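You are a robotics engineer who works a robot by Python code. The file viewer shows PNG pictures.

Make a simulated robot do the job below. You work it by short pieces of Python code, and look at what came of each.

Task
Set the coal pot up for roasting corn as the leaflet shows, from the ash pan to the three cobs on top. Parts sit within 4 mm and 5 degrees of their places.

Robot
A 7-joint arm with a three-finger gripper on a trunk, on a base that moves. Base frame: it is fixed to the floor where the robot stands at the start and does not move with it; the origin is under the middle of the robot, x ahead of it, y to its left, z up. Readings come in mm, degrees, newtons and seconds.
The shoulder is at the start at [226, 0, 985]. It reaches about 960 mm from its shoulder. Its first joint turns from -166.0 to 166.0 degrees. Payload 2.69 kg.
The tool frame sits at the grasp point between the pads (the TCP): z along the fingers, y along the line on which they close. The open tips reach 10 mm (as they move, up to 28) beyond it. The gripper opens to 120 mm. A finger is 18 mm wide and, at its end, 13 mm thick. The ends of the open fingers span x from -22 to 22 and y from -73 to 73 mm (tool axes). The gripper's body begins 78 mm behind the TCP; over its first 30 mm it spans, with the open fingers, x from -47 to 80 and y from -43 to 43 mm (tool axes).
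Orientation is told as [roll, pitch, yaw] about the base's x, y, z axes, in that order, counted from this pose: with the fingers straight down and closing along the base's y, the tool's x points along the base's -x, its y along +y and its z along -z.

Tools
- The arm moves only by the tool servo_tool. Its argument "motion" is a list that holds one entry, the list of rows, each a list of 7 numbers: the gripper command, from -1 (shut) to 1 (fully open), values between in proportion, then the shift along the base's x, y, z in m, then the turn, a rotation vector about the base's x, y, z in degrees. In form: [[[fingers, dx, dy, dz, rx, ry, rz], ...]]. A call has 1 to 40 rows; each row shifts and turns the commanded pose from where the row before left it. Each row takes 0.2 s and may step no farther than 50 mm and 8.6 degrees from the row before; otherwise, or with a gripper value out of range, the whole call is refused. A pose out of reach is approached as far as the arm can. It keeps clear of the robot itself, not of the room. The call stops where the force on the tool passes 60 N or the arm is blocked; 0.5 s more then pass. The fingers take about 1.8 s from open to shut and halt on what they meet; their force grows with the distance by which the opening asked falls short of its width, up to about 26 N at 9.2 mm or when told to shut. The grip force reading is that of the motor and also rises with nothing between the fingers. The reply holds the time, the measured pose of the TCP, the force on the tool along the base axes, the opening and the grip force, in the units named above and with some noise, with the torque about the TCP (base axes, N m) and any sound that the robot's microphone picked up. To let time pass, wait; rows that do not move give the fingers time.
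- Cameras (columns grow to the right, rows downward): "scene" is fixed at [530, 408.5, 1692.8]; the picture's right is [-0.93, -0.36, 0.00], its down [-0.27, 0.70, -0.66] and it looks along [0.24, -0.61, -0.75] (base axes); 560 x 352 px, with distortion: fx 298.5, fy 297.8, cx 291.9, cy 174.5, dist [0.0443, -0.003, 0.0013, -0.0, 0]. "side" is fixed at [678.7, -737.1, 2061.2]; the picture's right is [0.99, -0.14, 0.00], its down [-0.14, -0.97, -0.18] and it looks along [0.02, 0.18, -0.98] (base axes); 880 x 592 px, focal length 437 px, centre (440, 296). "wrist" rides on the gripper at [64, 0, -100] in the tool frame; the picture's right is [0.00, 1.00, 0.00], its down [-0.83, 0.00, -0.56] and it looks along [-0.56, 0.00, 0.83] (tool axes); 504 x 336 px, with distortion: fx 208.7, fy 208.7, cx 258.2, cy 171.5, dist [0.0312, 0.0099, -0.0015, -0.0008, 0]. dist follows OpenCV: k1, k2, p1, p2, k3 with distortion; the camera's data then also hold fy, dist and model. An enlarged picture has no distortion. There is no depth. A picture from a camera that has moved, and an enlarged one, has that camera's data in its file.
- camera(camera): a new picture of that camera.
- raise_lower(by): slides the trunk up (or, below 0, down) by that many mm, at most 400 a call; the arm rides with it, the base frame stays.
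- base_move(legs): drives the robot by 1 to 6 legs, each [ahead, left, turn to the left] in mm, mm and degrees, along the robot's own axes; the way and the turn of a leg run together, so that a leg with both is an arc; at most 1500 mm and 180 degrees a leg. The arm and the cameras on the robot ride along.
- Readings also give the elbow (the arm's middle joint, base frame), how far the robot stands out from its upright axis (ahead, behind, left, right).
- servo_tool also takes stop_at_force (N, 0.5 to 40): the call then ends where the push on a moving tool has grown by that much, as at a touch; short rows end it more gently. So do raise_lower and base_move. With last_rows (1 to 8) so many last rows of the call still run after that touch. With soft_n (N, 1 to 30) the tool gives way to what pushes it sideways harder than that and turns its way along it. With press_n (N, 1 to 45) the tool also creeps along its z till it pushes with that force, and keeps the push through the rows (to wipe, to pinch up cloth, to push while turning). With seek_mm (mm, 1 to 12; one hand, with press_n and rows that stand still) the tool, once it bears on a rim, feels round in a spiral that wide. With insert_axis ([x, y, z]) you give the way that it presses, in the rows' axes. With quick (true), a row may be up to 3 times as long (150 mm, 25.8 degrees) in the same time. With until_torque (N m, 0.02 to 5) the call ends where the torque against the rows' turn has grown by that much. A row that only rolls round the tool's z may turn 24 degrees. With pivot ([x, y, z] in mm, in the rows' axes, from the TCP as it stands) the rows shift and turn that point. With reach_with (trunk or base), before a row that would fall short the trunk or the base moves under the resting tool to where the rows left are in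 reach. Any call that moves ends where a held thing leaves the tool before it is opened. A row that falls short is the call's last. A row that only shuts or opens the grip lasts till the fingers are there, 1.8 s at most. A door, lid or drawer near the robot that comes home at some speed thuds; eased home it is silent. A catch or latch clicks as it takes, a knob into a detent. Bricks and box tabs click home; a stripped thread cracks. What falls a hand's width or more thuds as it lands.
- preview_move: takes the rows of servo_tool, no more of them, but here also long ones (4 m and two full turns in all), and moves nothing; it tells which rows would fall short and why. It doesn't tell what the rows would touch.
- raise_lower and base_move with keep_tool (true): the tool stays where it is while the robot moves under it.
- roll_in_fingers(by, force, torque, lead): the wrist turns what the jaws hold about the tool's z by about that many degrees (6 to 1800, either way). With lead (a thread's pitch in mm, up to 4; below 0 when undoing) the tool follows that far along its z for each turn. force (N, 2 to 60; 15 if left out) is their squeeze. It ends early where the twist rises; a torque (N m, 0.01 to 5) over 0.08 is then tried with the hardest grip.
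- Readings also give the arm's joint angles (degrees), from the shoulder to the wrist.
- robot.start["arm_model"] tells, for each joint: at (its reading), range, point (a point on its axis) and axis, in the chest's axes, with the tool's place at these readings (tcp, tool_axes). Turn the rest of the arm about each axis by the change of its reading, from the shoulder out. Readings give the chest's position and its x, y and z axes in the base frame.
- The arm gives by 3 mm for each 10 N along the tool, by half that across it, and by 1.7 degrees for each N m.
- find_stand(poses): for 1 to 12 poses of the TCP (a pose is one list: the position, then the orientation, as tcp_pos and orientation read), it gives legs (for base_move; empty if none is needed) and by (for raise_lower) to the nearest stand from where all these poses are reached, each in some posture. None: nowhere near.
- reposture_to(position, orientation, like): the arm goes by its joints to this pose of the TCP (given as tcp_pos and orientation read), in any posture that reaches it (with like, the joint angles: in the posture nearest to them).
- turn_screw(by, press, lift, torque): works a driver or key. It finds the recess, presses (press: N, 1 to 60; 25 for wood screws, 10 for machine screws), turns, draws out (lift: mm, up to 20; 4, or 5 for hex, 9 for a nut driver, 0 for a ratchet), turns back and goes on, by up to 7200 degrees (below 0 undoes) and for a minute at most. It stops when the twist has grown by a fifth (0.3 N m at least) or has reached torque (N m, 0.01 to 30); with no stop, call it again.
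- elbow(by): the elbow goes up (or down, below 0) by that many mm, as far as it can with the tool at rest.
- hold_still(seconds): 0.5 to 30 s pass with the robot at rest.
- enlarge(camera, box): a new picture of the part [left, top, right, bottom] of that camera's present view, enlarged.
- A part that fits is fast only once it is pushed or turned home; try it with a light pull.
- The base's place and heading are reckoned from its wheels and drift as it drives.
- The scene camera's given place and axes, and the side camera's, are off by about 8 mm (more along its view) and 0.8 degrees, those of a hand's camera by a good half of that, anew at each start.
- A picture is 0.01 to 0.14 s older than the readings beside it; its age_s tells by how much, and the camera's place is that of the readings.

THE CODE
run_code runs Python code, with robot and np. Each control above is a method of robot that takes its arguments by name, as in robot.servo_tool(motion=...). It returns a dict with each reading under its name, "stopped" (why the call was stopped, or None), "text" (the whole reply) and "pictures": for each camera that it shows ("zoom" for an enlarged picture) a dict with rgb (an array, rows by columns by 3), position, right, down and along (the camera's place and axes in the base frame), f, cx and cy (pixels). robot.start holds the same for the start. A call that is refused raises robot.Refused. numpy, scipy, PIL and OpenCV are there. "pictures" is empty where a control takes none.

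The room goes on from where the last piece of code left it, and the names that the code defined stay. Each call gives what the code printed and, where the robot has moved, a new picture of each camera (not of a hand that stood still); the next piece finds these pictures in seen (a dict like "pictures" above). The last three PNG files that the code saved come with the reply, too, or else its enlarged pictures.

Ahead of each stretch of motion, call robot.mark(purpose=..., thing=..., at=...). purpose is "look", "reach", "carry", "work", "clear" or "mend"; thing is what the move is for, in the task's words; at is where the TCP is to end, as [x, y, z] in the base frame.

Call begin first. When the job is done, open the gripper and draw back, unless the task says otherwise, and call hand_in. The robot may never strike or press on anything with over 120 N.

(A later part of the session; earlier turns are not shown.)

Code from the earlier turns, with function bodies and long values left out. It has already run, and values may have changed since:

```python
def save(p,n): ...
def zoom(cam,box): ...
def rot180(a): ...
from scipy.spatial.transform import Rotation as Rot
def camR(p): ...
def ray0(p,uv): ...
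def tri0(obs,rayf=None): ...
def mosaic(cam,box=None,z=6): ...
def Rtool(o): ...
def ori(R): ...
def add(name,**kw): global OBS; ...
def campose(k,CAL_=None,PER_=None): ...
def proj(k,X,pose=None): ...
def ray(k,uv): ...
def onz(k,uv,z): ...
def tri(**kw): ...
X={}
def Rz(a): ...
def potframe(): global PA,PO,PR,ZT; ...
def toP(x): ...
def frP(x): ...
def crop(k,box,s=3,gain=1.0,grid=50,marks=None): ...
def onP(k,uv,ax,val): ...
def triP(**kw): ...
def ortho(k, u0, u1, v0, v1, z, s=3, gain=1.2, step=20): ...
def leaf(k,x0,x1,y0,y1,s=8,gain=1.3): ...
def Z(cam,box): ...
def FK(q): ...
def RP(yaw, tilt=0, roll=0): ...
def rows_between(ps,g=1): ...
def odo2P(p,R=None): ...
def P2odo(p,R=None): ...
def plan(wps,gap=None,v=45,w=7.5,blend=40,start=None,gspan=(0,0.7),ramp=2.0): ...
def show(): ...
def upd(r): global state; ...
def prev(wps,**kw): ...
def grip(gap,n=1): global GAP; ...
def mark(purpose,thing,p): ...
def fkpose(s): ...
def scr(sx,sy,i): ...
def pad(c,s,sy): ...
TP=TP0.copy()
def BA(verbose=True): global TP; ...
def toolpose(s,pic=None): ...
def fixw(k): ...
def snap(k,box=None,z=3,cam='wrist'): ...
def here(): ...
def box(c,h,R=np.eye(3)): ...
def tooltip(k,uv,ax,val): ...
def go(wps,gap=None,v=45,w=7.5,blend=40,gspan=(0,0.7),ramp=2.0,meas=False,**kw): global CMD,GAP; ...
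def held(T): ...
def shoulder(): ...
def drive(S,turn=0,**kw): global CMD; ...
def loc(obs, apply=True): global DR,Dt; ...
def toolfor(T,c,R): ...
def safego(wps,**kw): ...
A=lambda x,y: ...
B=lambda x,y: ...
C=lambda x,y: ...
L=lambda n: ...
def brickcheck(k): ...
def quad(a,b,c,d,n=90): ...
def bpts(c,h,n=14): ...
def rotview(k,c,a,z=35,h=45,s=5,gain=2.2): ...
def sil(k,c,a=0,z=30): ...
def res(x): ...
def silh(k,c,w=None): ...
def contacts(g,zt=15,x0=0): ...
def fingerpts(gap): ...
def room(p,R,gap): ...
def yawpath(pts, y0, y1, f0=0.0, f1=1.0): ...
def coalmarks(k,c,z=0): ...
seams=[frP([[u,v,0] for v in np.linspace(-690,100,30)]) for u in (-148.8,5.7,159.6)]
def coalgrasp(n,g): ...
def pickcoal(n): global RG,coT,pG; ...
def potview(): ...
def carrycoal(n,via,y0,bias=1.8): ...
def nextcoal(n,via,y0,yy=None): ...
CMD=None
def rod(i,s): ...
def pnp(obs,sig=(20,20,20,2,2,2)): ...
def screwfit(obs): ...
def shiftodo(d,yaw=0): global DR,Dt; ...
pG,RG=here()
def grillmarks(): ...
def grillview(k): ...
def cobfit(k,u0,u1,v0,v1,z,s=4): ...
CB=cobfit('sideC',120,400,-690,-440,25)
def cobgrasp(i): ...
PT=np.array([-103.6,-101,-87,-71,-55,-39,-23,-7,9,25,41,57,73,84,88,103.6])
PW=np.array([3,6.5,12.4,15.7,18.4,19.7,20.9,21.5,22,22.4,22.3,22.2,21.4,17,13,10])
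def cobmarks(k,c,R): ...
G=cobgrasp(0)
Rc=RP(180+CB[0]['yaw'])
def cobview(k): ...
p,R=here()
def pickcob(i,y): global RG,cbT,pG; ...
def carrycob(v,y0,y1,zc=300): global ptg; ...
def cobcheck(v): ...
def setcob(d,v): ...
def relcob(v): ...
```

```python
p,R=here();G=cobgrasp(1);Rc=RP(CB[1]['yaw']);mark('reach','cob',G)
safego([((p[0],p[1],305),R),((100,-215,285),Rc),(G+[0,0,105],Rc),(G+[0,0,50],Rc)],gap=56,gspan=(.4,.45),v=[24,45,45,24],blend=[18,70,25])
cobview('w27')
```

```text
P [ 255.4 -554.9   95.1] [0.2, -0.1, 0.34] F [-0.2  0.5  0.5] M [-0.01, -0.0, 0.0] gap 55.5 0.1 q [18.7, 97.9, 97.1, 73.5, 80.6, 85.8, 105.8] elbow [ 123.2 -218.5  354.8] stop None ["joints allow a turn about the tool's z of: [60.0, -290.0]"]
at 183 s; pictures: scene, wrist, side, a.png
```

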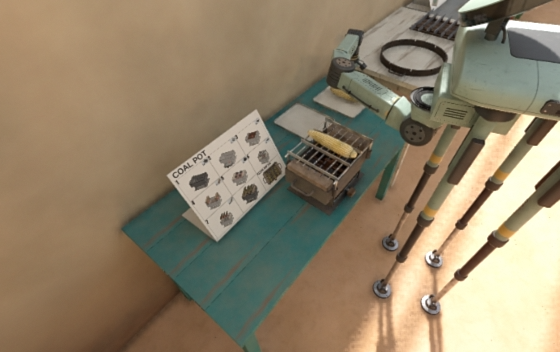

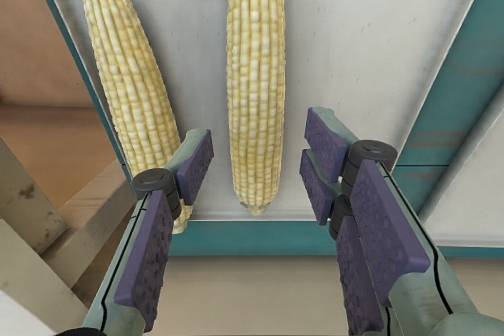

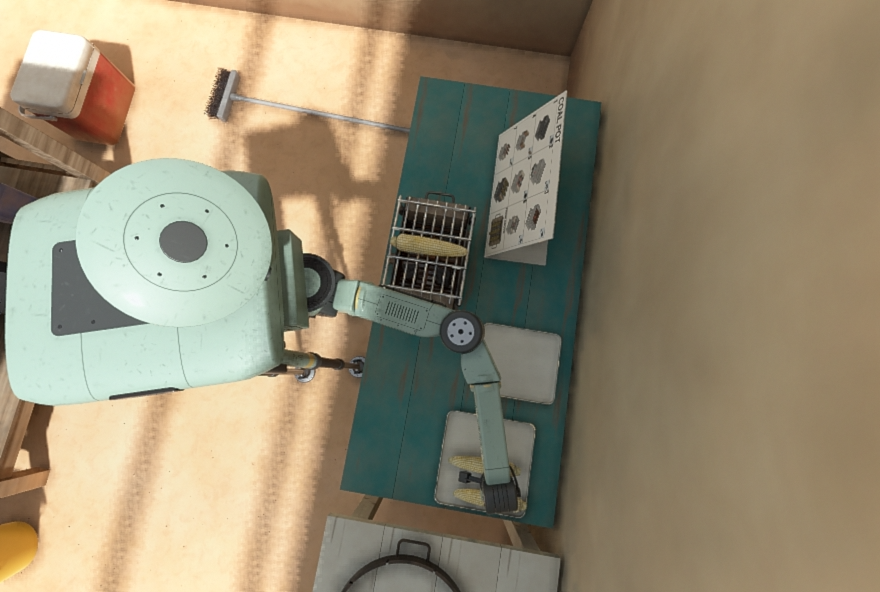

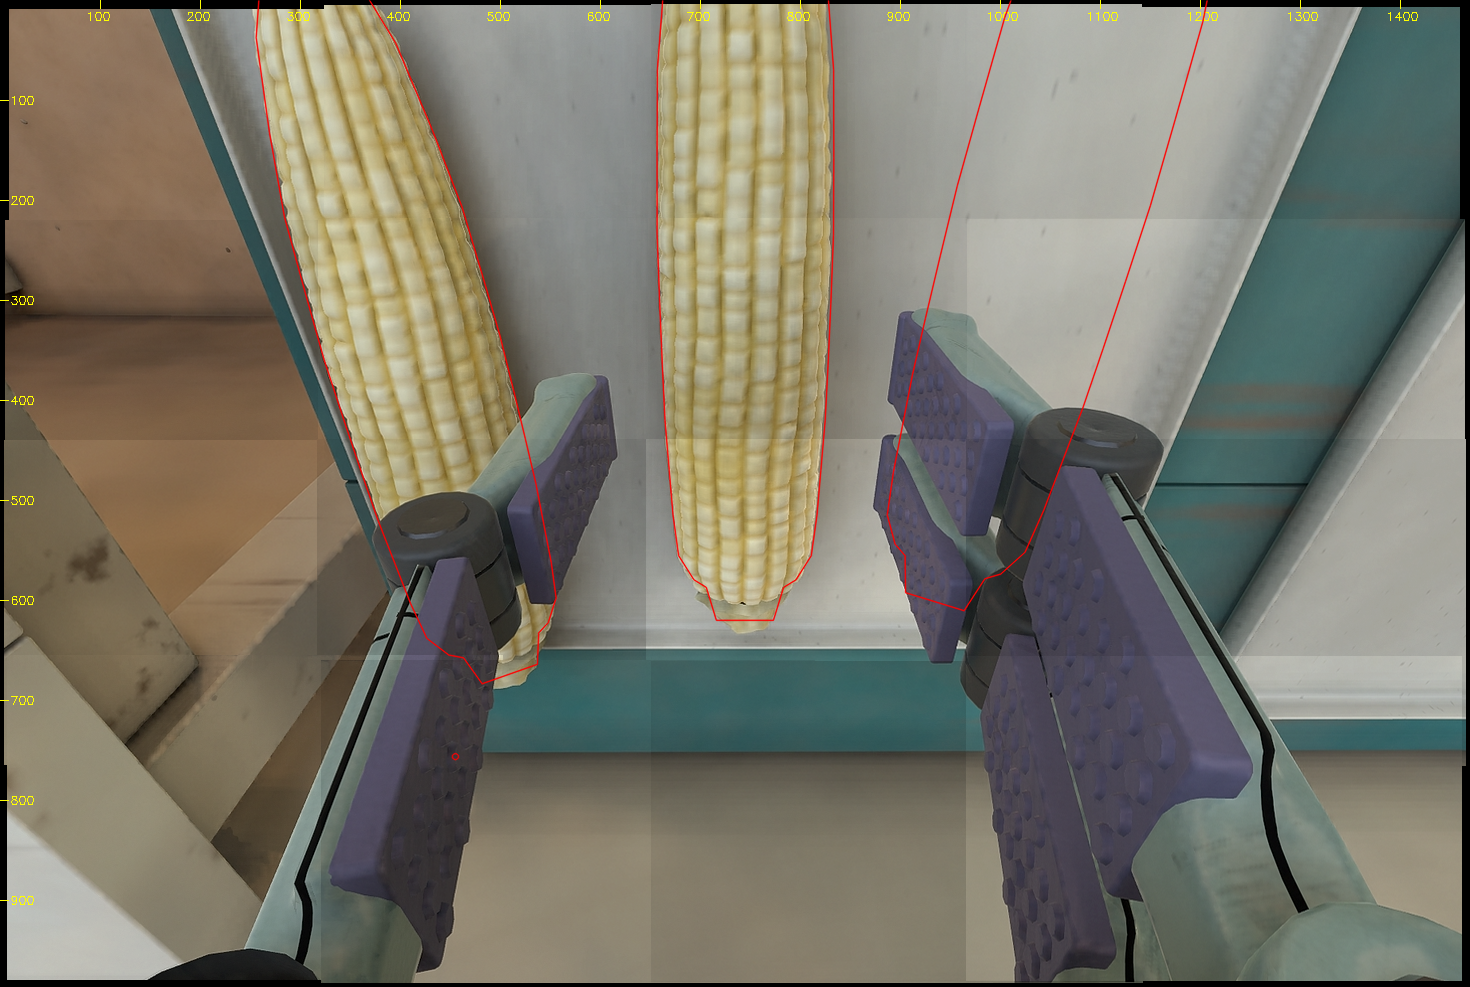

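```python
pickcob(1,CB[1]['yaw'])
carrycob(79.3,CB[1]['yaw'],180,312)
```

```text
P [ 257.8 -555.2   45. ] [0.4, -0.07, 0.4] F [ 0.2 -0.   0.6] M [-0.02, 0.02, -0.04] gap 55.5 0.0 q [19.1, 94.0, 99.9, 73.2, 83.4, 82.1, 105.6] elbow [ 123.7 -223.5  329.5] stop None ["joints allow a turn about the tool's z of: [60.0, -280.0]"]
P [ 257.9 -555.5   45.8] [0.37, -0.21, 0.35] F [-1.  -0.4 -0.7] M [0.01, 0.01, 0.02] gap 44.6 25.3 q [19.1, 94.1, 99.8, 73.3, 83.5, 82.1, 105.6] elbow [ 123.7 -223.5  329.5] stop None ['mean force: [0.11, 0.14, 0.17]', "joints allow a turn about the tool's z of: [60.0, -280.0]"]
[ 7.2  0.  20.8]
P [ -7.   79.5 255.8] [0.6, 0.0, -179.76] F [ 0.5 -0.  -2.3] M [0.04, 0.03, -0.02] gap 44.6 25.2 q [-99.3, 107.0, 67.3, 125.9, 62.3, 97.2, -14.6] elbow [-358.6  141.8  427.9] stop None ["joints allow a turn about the tool's z of: [190.0, -20.0]"]
cob [  0.2  79.3 235. ] [0.6, 0.0, -179.76]
at 191 s; pictures: scene, wrist, side, b.png, a.png
```

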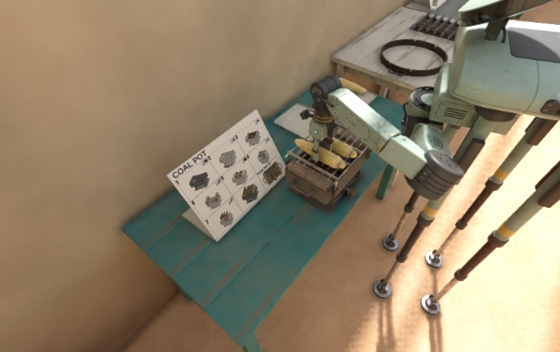

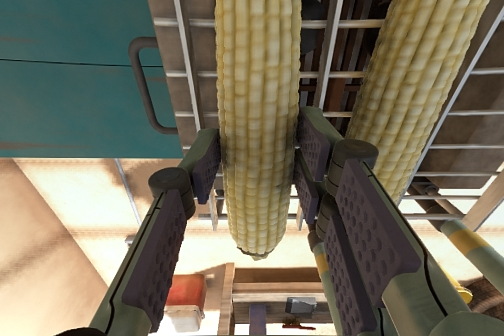

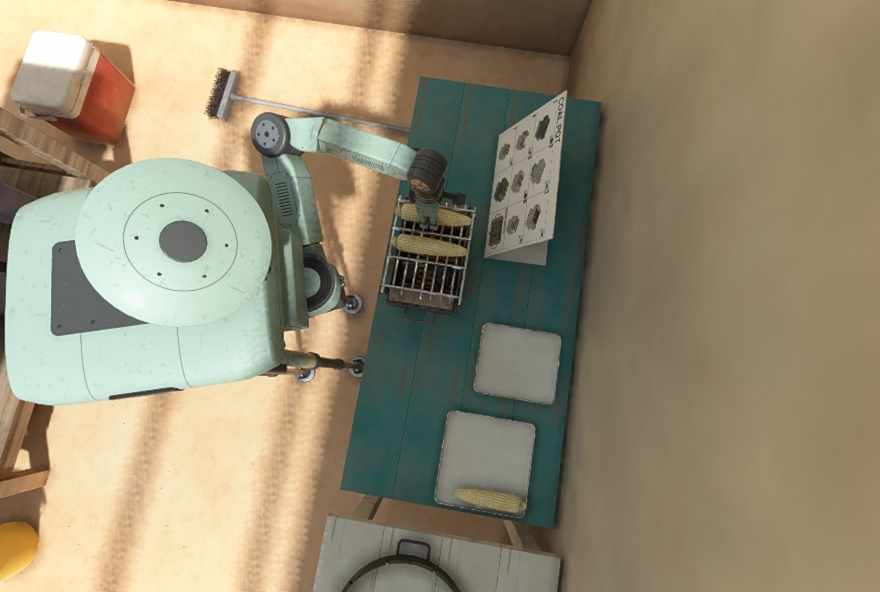

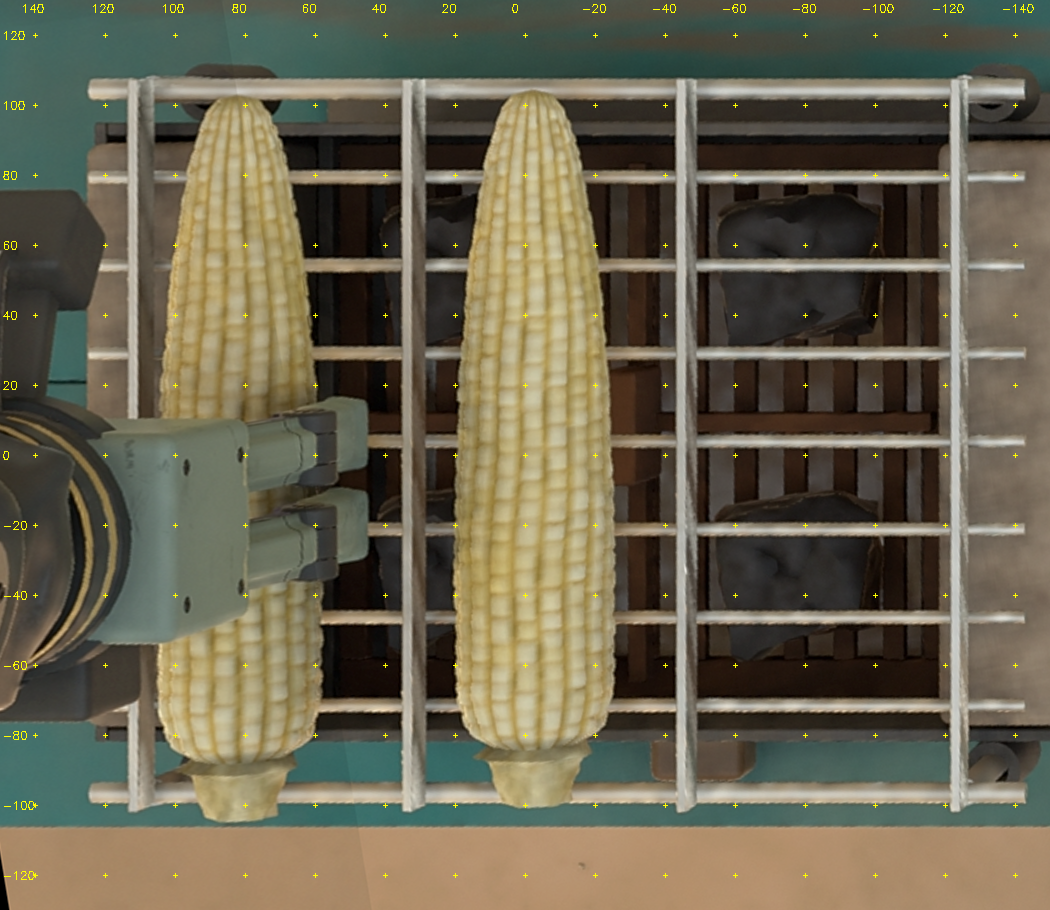

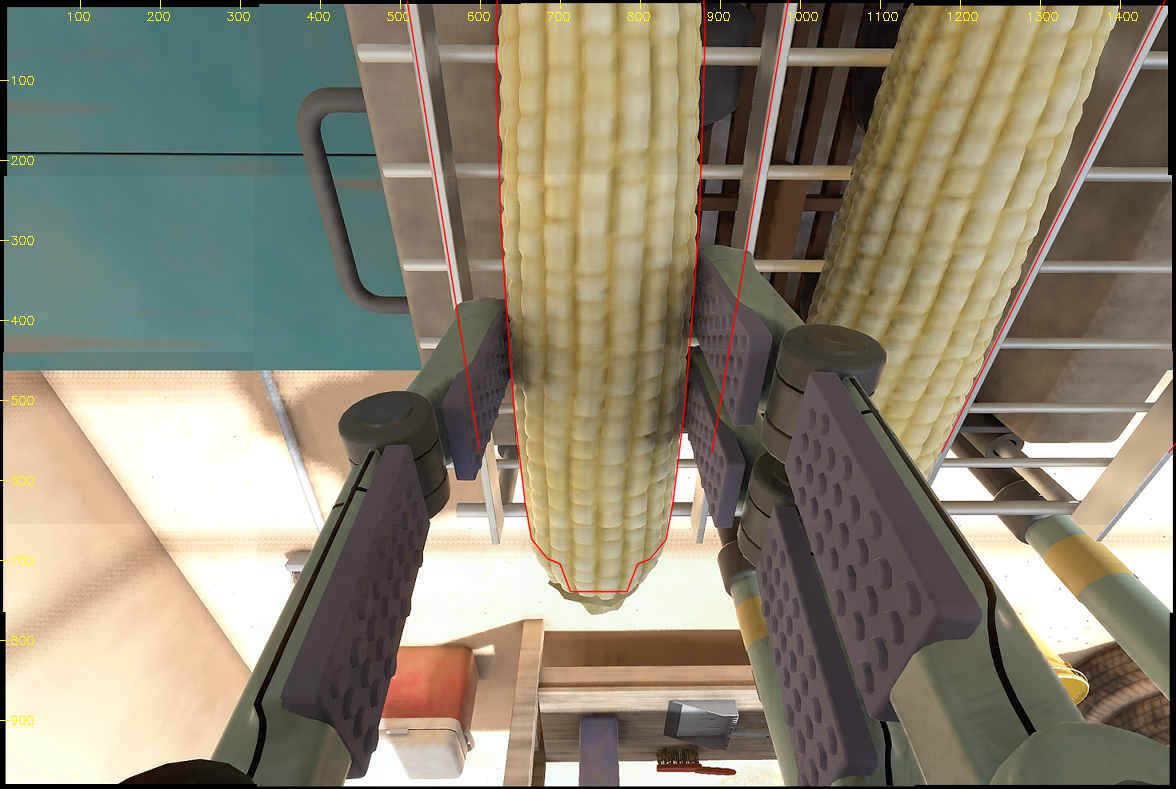

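```python
setcob((1.2,-.8),80)
c,_=held(cbT)
assert abs(c[1]-78.7)<2 and abs(c[0]-1.4)<2.2 and c[2]<223
relcob(80);save(ortho('sideK',-130,130,-150,150,221,3.5,1.1),'b.png')
p,R=here();G=cobgrasp(2);Rc=RP(180+CB[2]['yaw']);mark('reach','cob',G)
safego([((p[0],p[1],310),R),((100,-200,292),Rc),(G+[0,0,100],Rc),(G+[0,0,50],Rc)],gap=57,gspan=(.4,.45),v=[24,45,45,24],blend=[18,70,25])
snap('w28',[126,30,378,254],2);save(crop('w28',[0,0,500,445],1.5,1.1,marks=[cobmarks('w28',np.r_[CB[2]['c'],25],Rz(CB[2]['yaw']))]),'a.png')
```

```text
P [ -6.6  79.5 240.5] [0.54, -0.08, -179.84] F [ 0.3  0.6 -2.4] M [-0.03, 0.01, 0.01] gap 44.6 25.0 q [-99.1, 106.3, 69.0, 127.0, 63.8, 96.1, -15.0] elbow [-358.8  141.   420.4] stop stopped in row 6: the force on the tool changed by as much as was asked; the commanded pose now lies on the row's line, as far along as the tool got ["joints allow a turn about the tool's z of: [190.0, -30.0]", "stopped in row 6: the force on the tool changed by as much as was asked; the commanded pose now lies on the row's line, as far along as the tool got"]
down [  0.6  79.4 219.7]
P [ -6.3  79.7 240.5] [0.55, 0.01, -179.84] F [-1.1  0.5 -0.5] M [0.0, 0.0, 0.01] gap 52.8 0.2 q [-99.1, 106.2, 69.0, 127.0, 63.9, 96.0, -15.0] elbow [-358.8  141.   420.4] stop None ['mean force: [0.23, -0.09, -0.86]', "joints allow a turn about the tool's z of: [190.0, -30.0]"]
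cob [  0.9  79.5 219.7] [0.55, 0.01, -179.84]
P [ 285.2 -642.3   96.1] [-0.35, -0.16, 179.72] F [-0.3  0.7  0.7] M [0.02, -0.02, -0.04] gap 56.8 0.0 q [38.7, 94.9, 97.8, 41.7, 81.0, 88.9, -62.1] elbow [  88.3 -340.9  335.4] stop None ["joints allow a turn about the tool's z of: [230.0, -110.0]"]
at 199 s; pictures: scene, wrist, side, b.png, a.png
```

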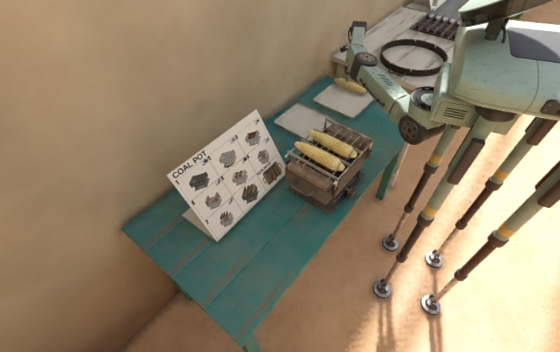

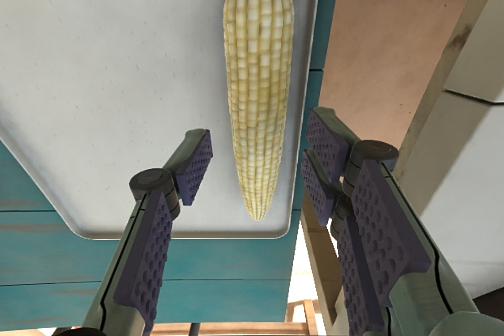

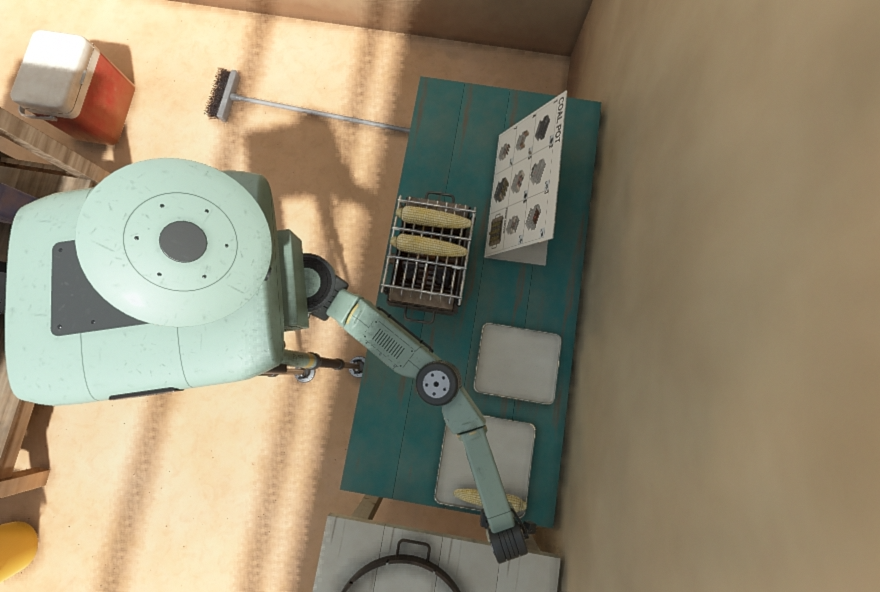

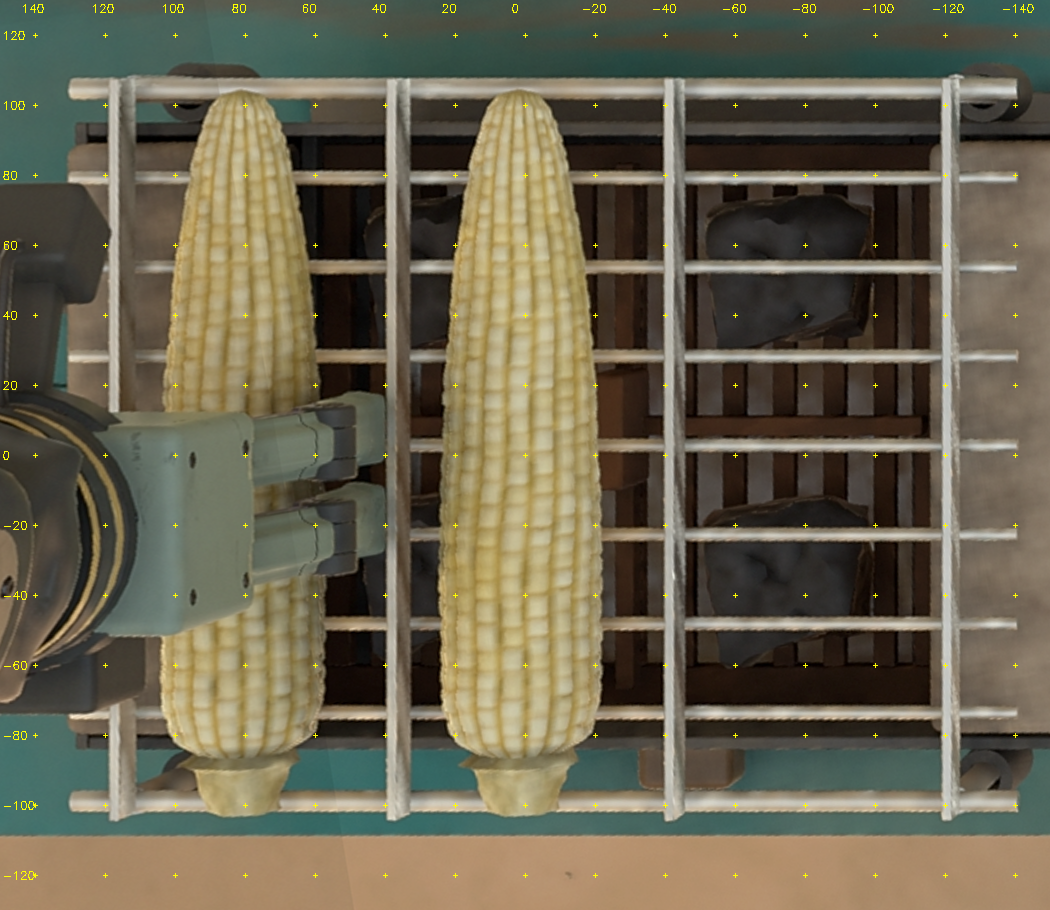

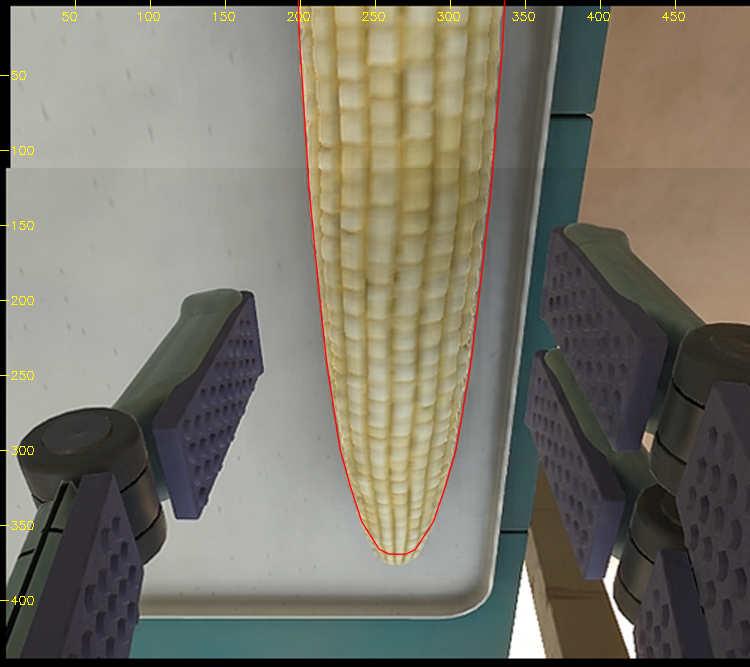

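```python
pickcob(2,180+CB[2]['yaw'])
carrycob(-80.8,180+CB[2]['yaw'],0,305)
```

```text
P [ 285.4 -642.1   45.5] [-0.29, -0.18, 179.76] F [-0.3 -0.2 -0.3] M [0.04, -0.01, 0.03] gap 56.8 0.1 q [38.9, 91.0, 99.2, 41.4, 82.4, 85.0, -62.1] elbow [  86.8 -341.9  310. ] stop None ["joints allow a turn about the tool's z of: [230.0, -110.0]"]
P [ 285.4 -642.2   45.5] [-0.29, -0.18, 179.76] F [-0.2 -0.4 -0.6] M [0.01, -0.02, -0.03] gap 44.7 25.2 q [38.9, 91.0, 99.2, 41.4, 82.4, 85.0, -62.1] elbow [  86.8 -341.9  310. ] stop None ['mean force: [-0.3, -0.24, 0.4]', "joints allow a turn about the tool's z of: [230.0, -110.0]"]
[-6.5  0.  20.5]
P [ -5.3 -80.  253.8] [-0.51, -0.2, 0.13] F [-0.5 -0.2 -3. ] M [0.02, 0.02, 0.0] gap 44.7 25.1 q [-82.2, 104.0, 56.6, 141.0, 54.8, 98.0, 131.6] elbow [-263.6  168.5  415.2] stop None ["joints allow a turn about the tool's z of: [50.0, -30.0]"]
cob [  1.3 -80.2 233.3] [0.51, 0.2, -179.87]
at 208 s; pictures: scene, wrist, side, b.png, a.png
```

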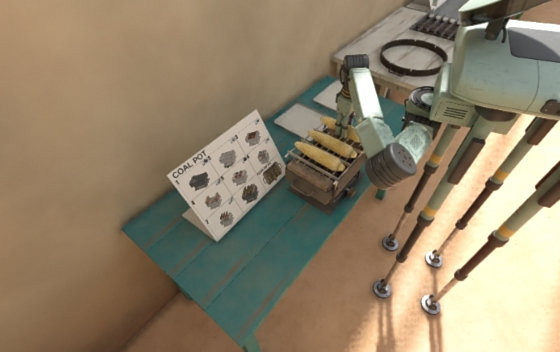

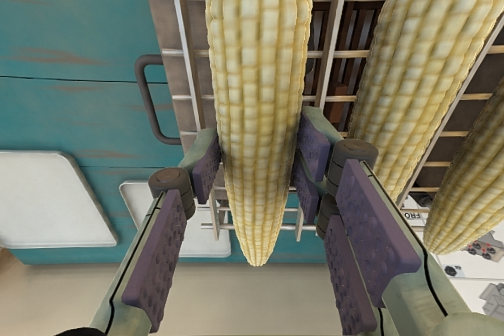

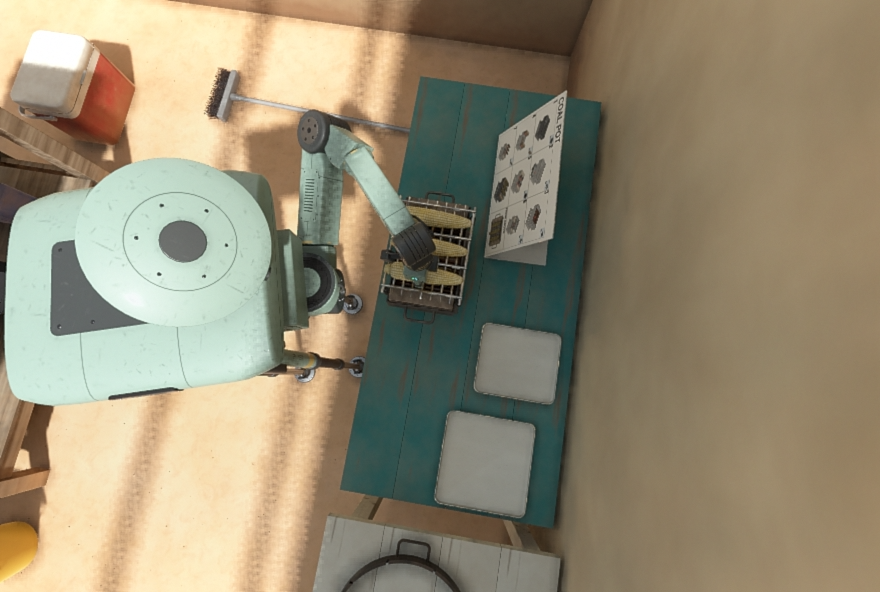

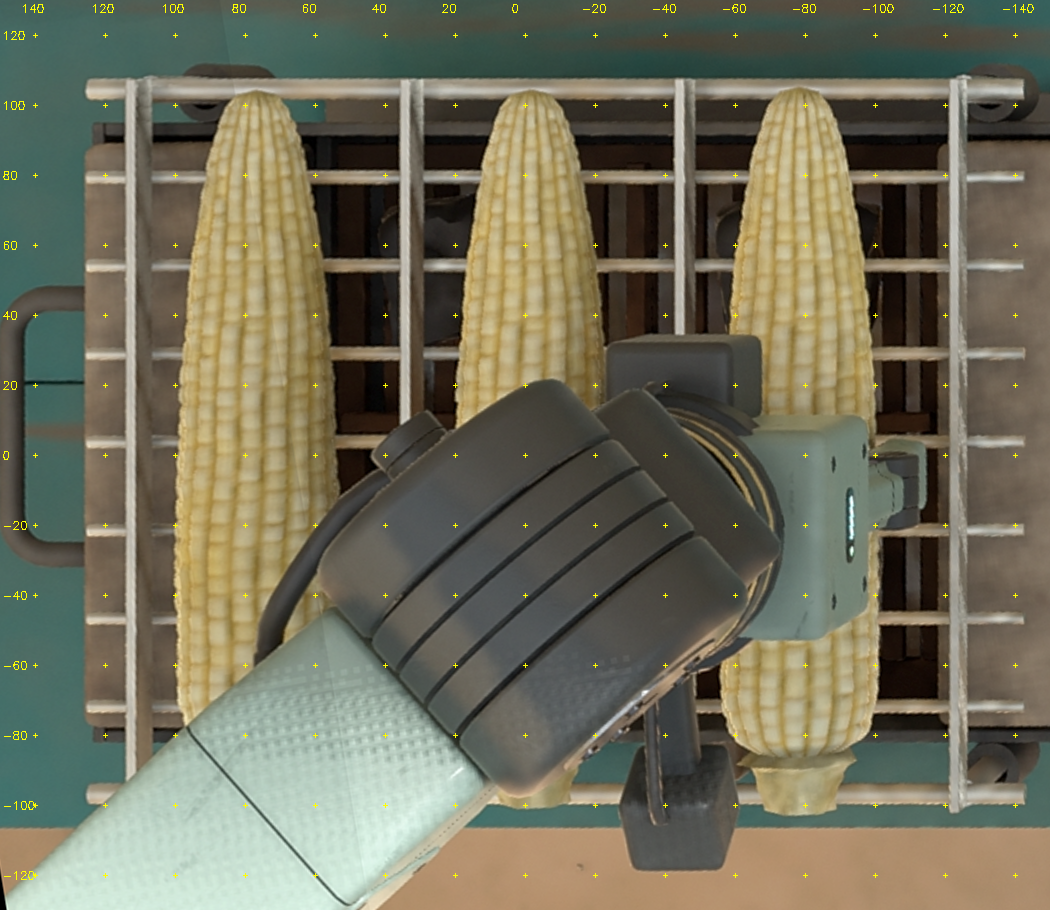

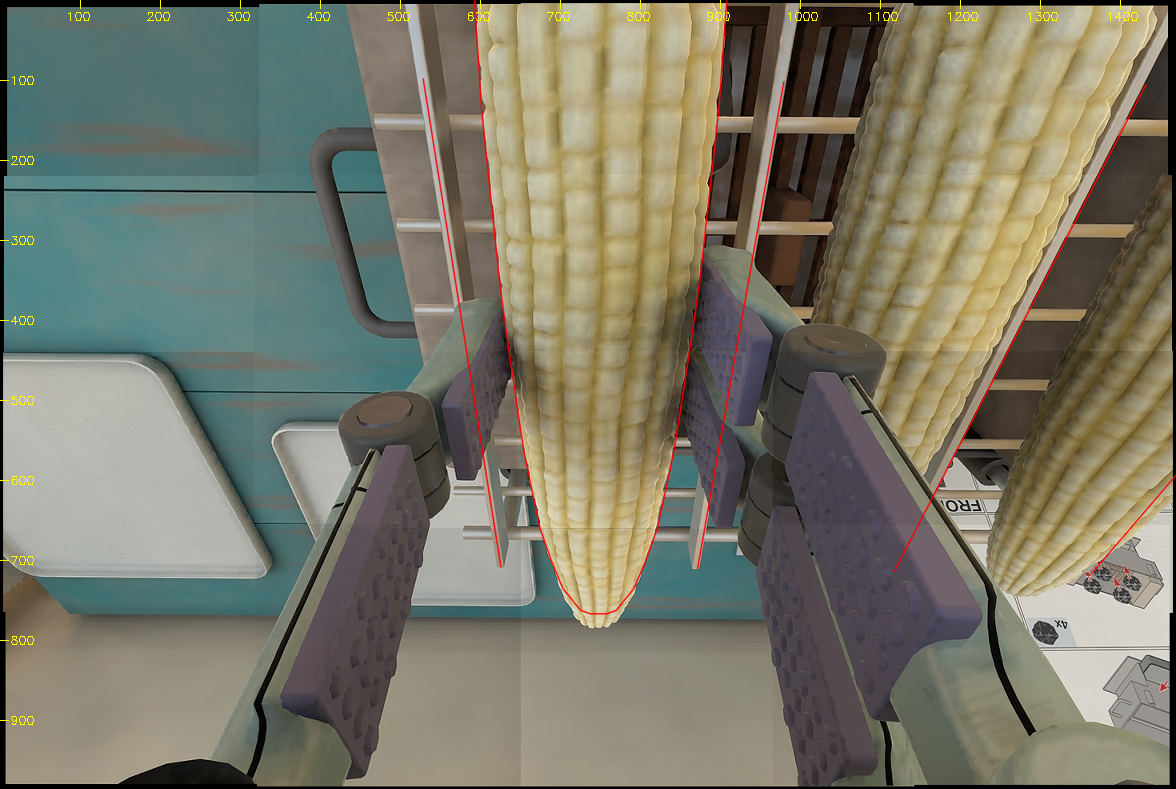

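```python
setcob((-.4,-.7),-80)
c,_=held(cbT)
assert abs(c[1]+81)<2 and abs(c[0]-.6)<2.2 and c[2]<223
p,R=here();mark('clear','cob',(10,-500,310));grip(53)
safego([((p[0],p[1],310),R),((10,-500,310),RP(0))],gap=120,gspan=(.35,1),v=[24,45],blend=20)
snap('sideF',[340,60,620,540],6,'side');snap('sceneF',[265,105,390,222],6,'scene')
for c in cobfit('sideF',-120,120,-112,112,222): print(c['c'],round(c['yaw'],2),round(c['len'],1))
save(ortho('sideF',-150,130,-190,190,222,3.2,1.2),'a.png');save(crop('sceneF',[0,0,750,700],1.6,1.3),'b.png')
def brk(v,u): return box(np.array([u,v,131.6]),np.array([87.3,21,42.3]))
save(crop('sideF',[0,0,1680,2880],.55,1.2,grid=200,marks=brk(128.25,0)+brk(-128.25,0)+[X[n] for n in('L1','L2','L3','LTL','LTR','pFL','pFR','pNL','pNR')]),'c.png')
```

```text
P [ -5.1 -81.9 240.4] [-0.52, -0.17, 0.15] F [ 0.4  0.2 -2.8] M [0.02, -0.0, 0.0] gap 44.7 25.8 q [-82.1, 103.0, 58.4, 142.5, 56.6, 97.1, 131.0] elbow [-262.5  165.6  409.3] stop stopped in row 6: the force on the tool changed by as much as was asked; the commanded pose now lies on the row's line, as far along as the tool got ["joints allow a turn about the tool's z of: [50.0, -40.0]", "stopped in row 6: the force on the tool changed by as much as was asked; the commanded pose now lies on the row's line, as far along as the tool got"]
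down [  1.5 -82.  219.9]
P [ -5.1 -81.8 240.4] [-0.52, -0.17, 0.2] F [-0.5 -0.1  0.9] M [0.03, -0.01, 0.0] gap 52.8 0.0 q [-82.1, 103.0, 58.4, 142.5, 56.6, 97.1, 130.9] elbow [-262.5  165.6  409.3] stop None ['mean force: [0.16, -0.09, -0.45]', "joints allow a turn about the tool's z of: [50.0, -40.0]"]
P [   7.5 -499.8  311.6] [0.58, -0.05, -0.02] F [ 0.7  0.7 -1.1] M [-0.01, -0.0, -0.04] gap 119.9 0.0 q [8.1, 114.4, 68.8, 110.6, 59.2, 99.9, 71.7] elbow [  91.6 -158.8  472.1] stop None ["joints allow a turn about the tool's z of: [100.0, -250.0]"]
[ 0.6 80.8] -0.05 206.5
[0.6 1.3] 0.07 206.5
[ 59.4 -82. ] 42.28 77.9
at 214 s; pictures: scene, wrist, side, a.png, b.png, c.png
```

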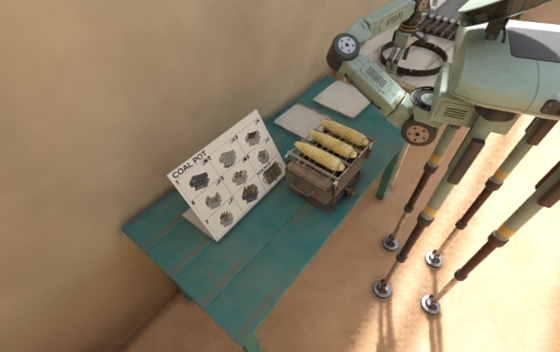

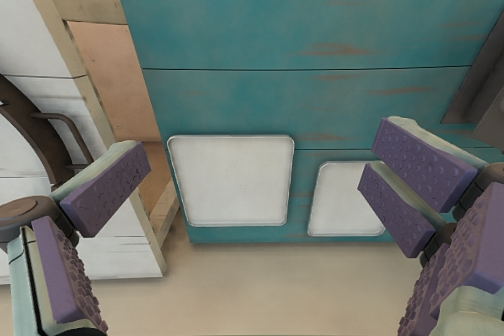

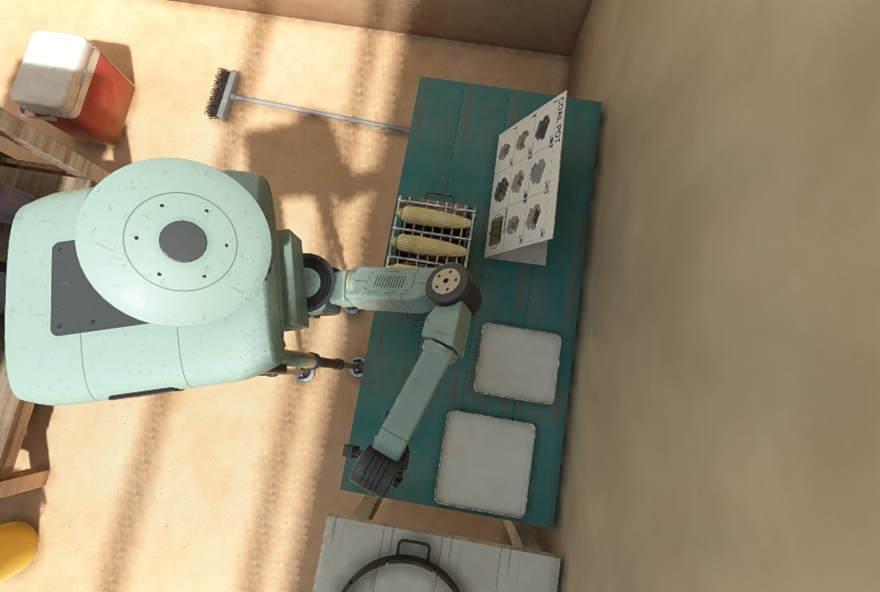

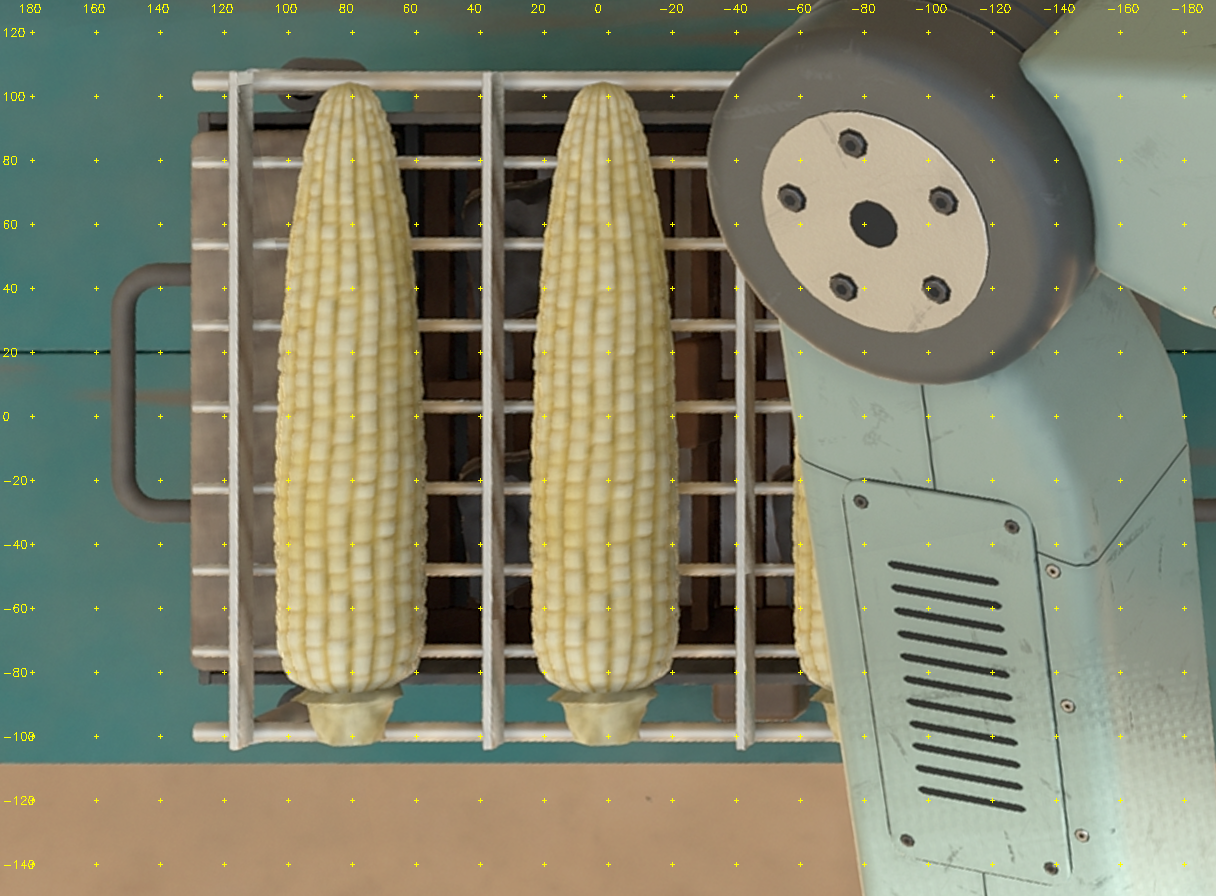

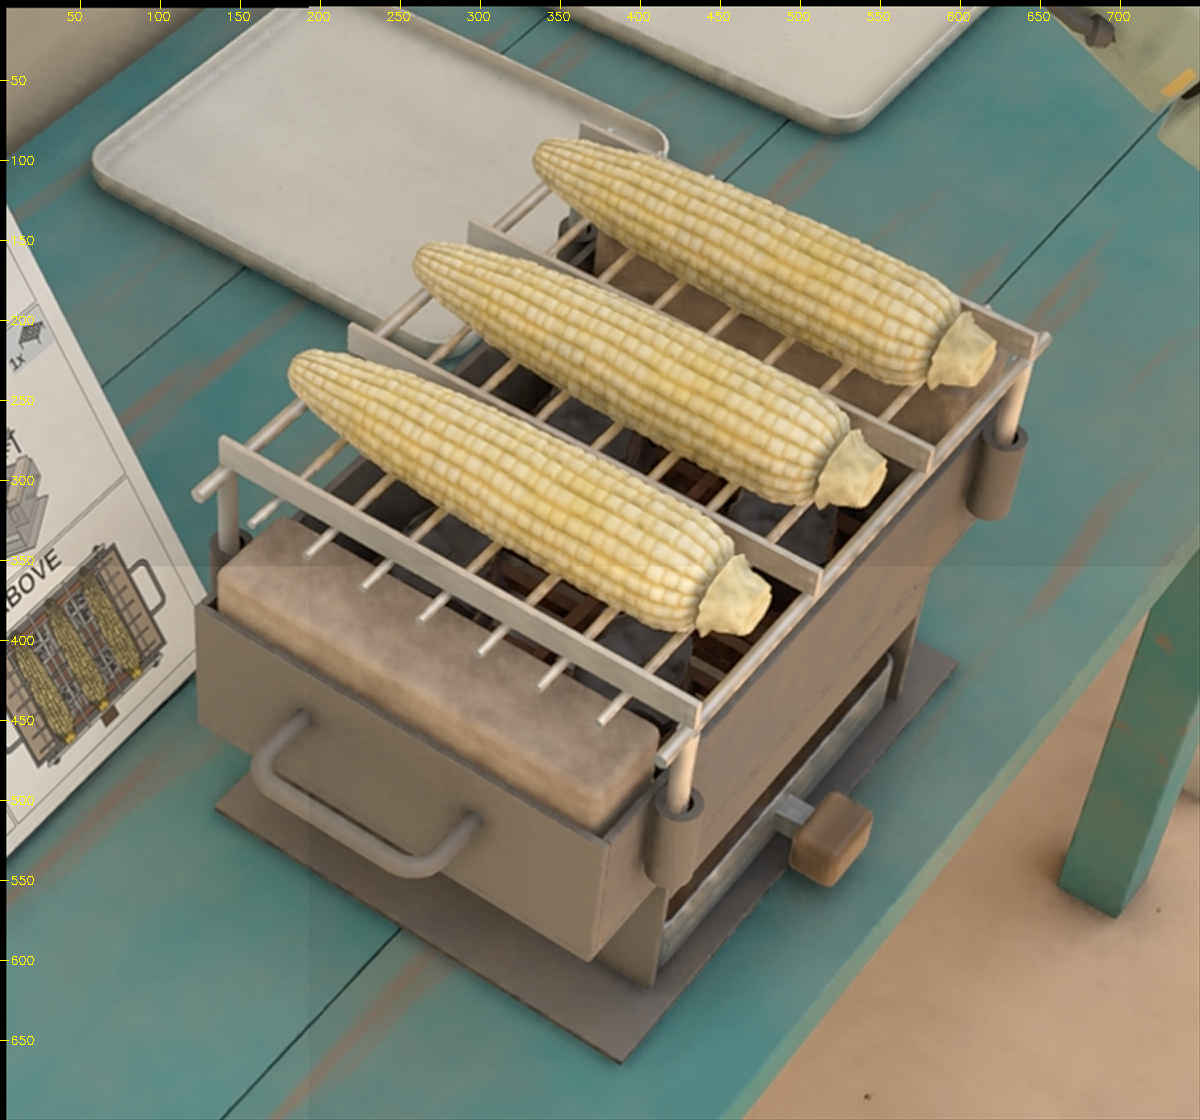

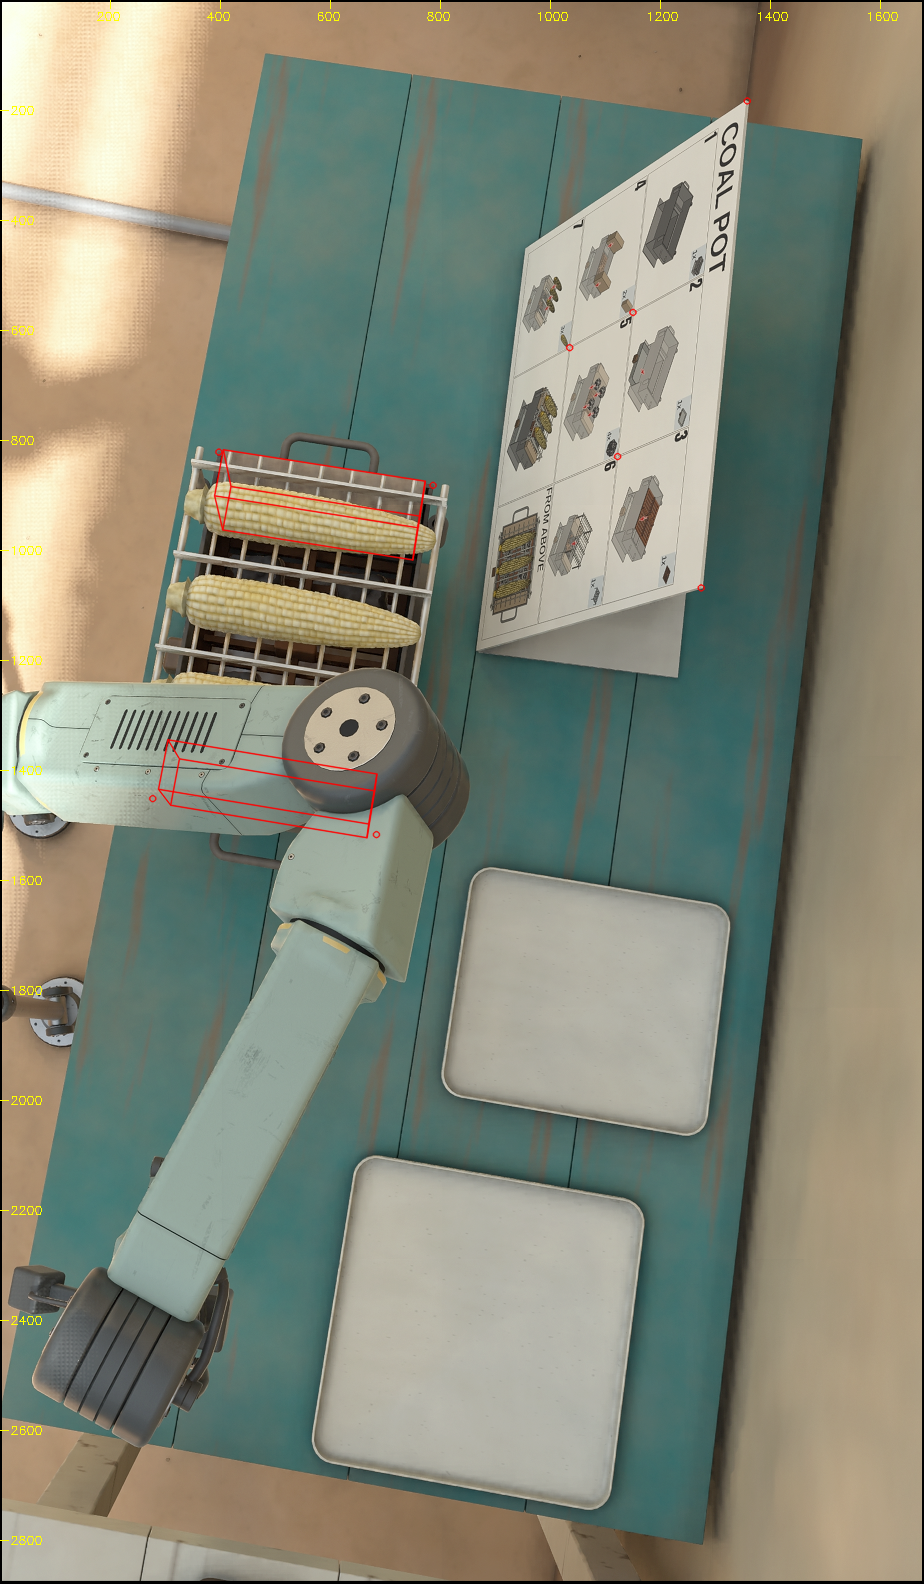

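```python
from PIL import Image
a = robot.camera(camera="scene")
b = robot.camera(camera="side")
Image.fromarray(a["pictures"]["scene"]["rgb"]).resize((1120,704), Image.LANCZOS).save("final_scene.png")
Image.fromarray(b["pictures"]["side"]["rgb"]).resize((1320,888), Image.LANCZOS).save("final_side.png")
print(b["text"])
```

```text
taken
at 214 s; pictures: final_scene.png, final_side.png
```

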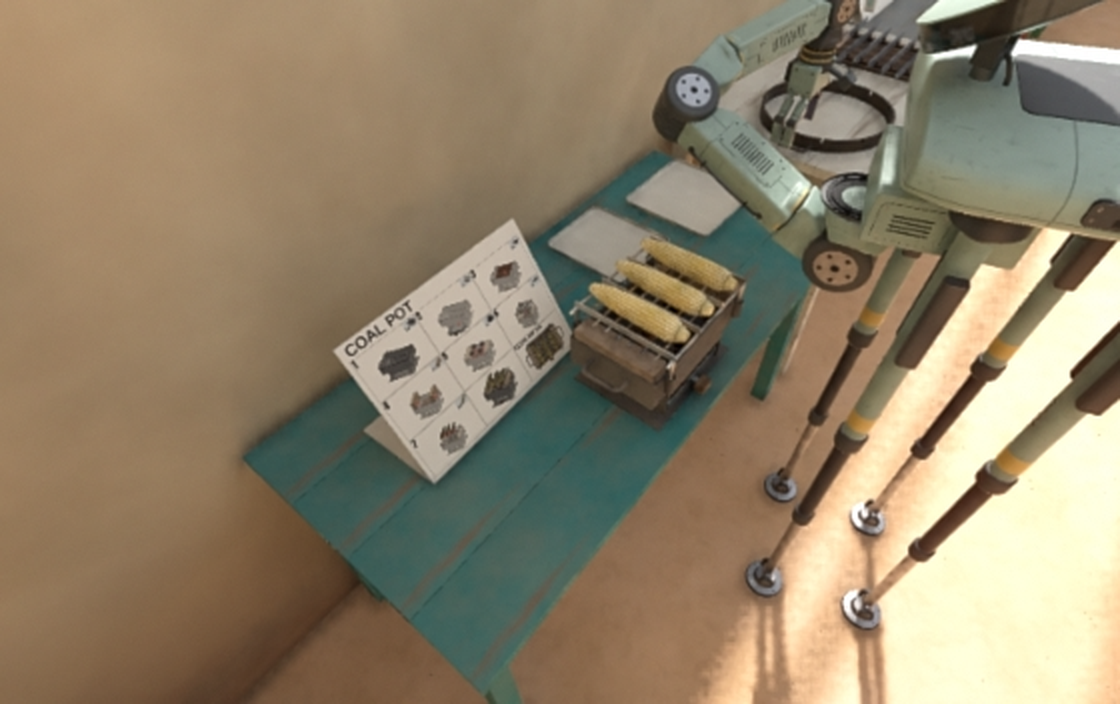

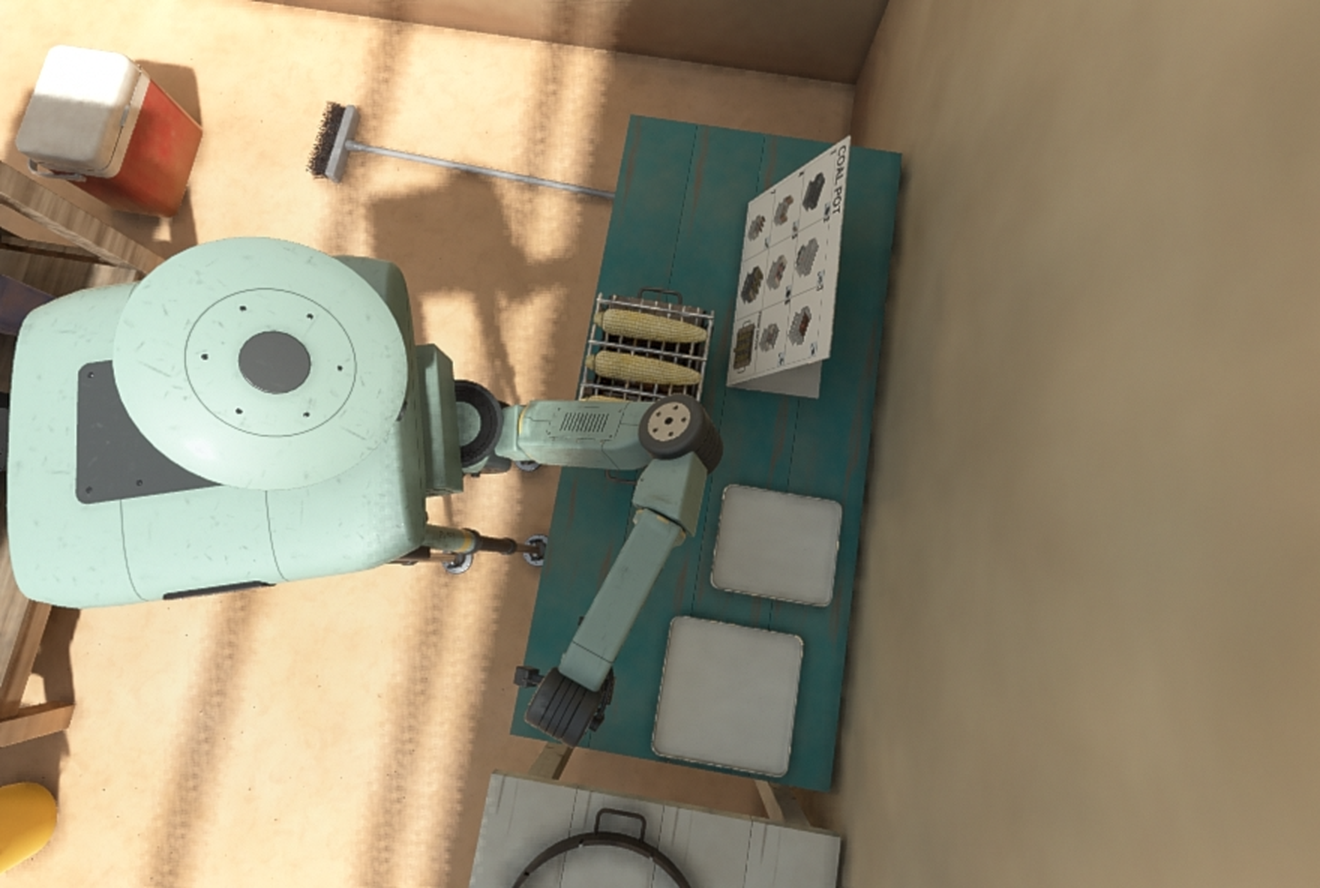

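Request:
hand_in()

```text
Handed in.
```

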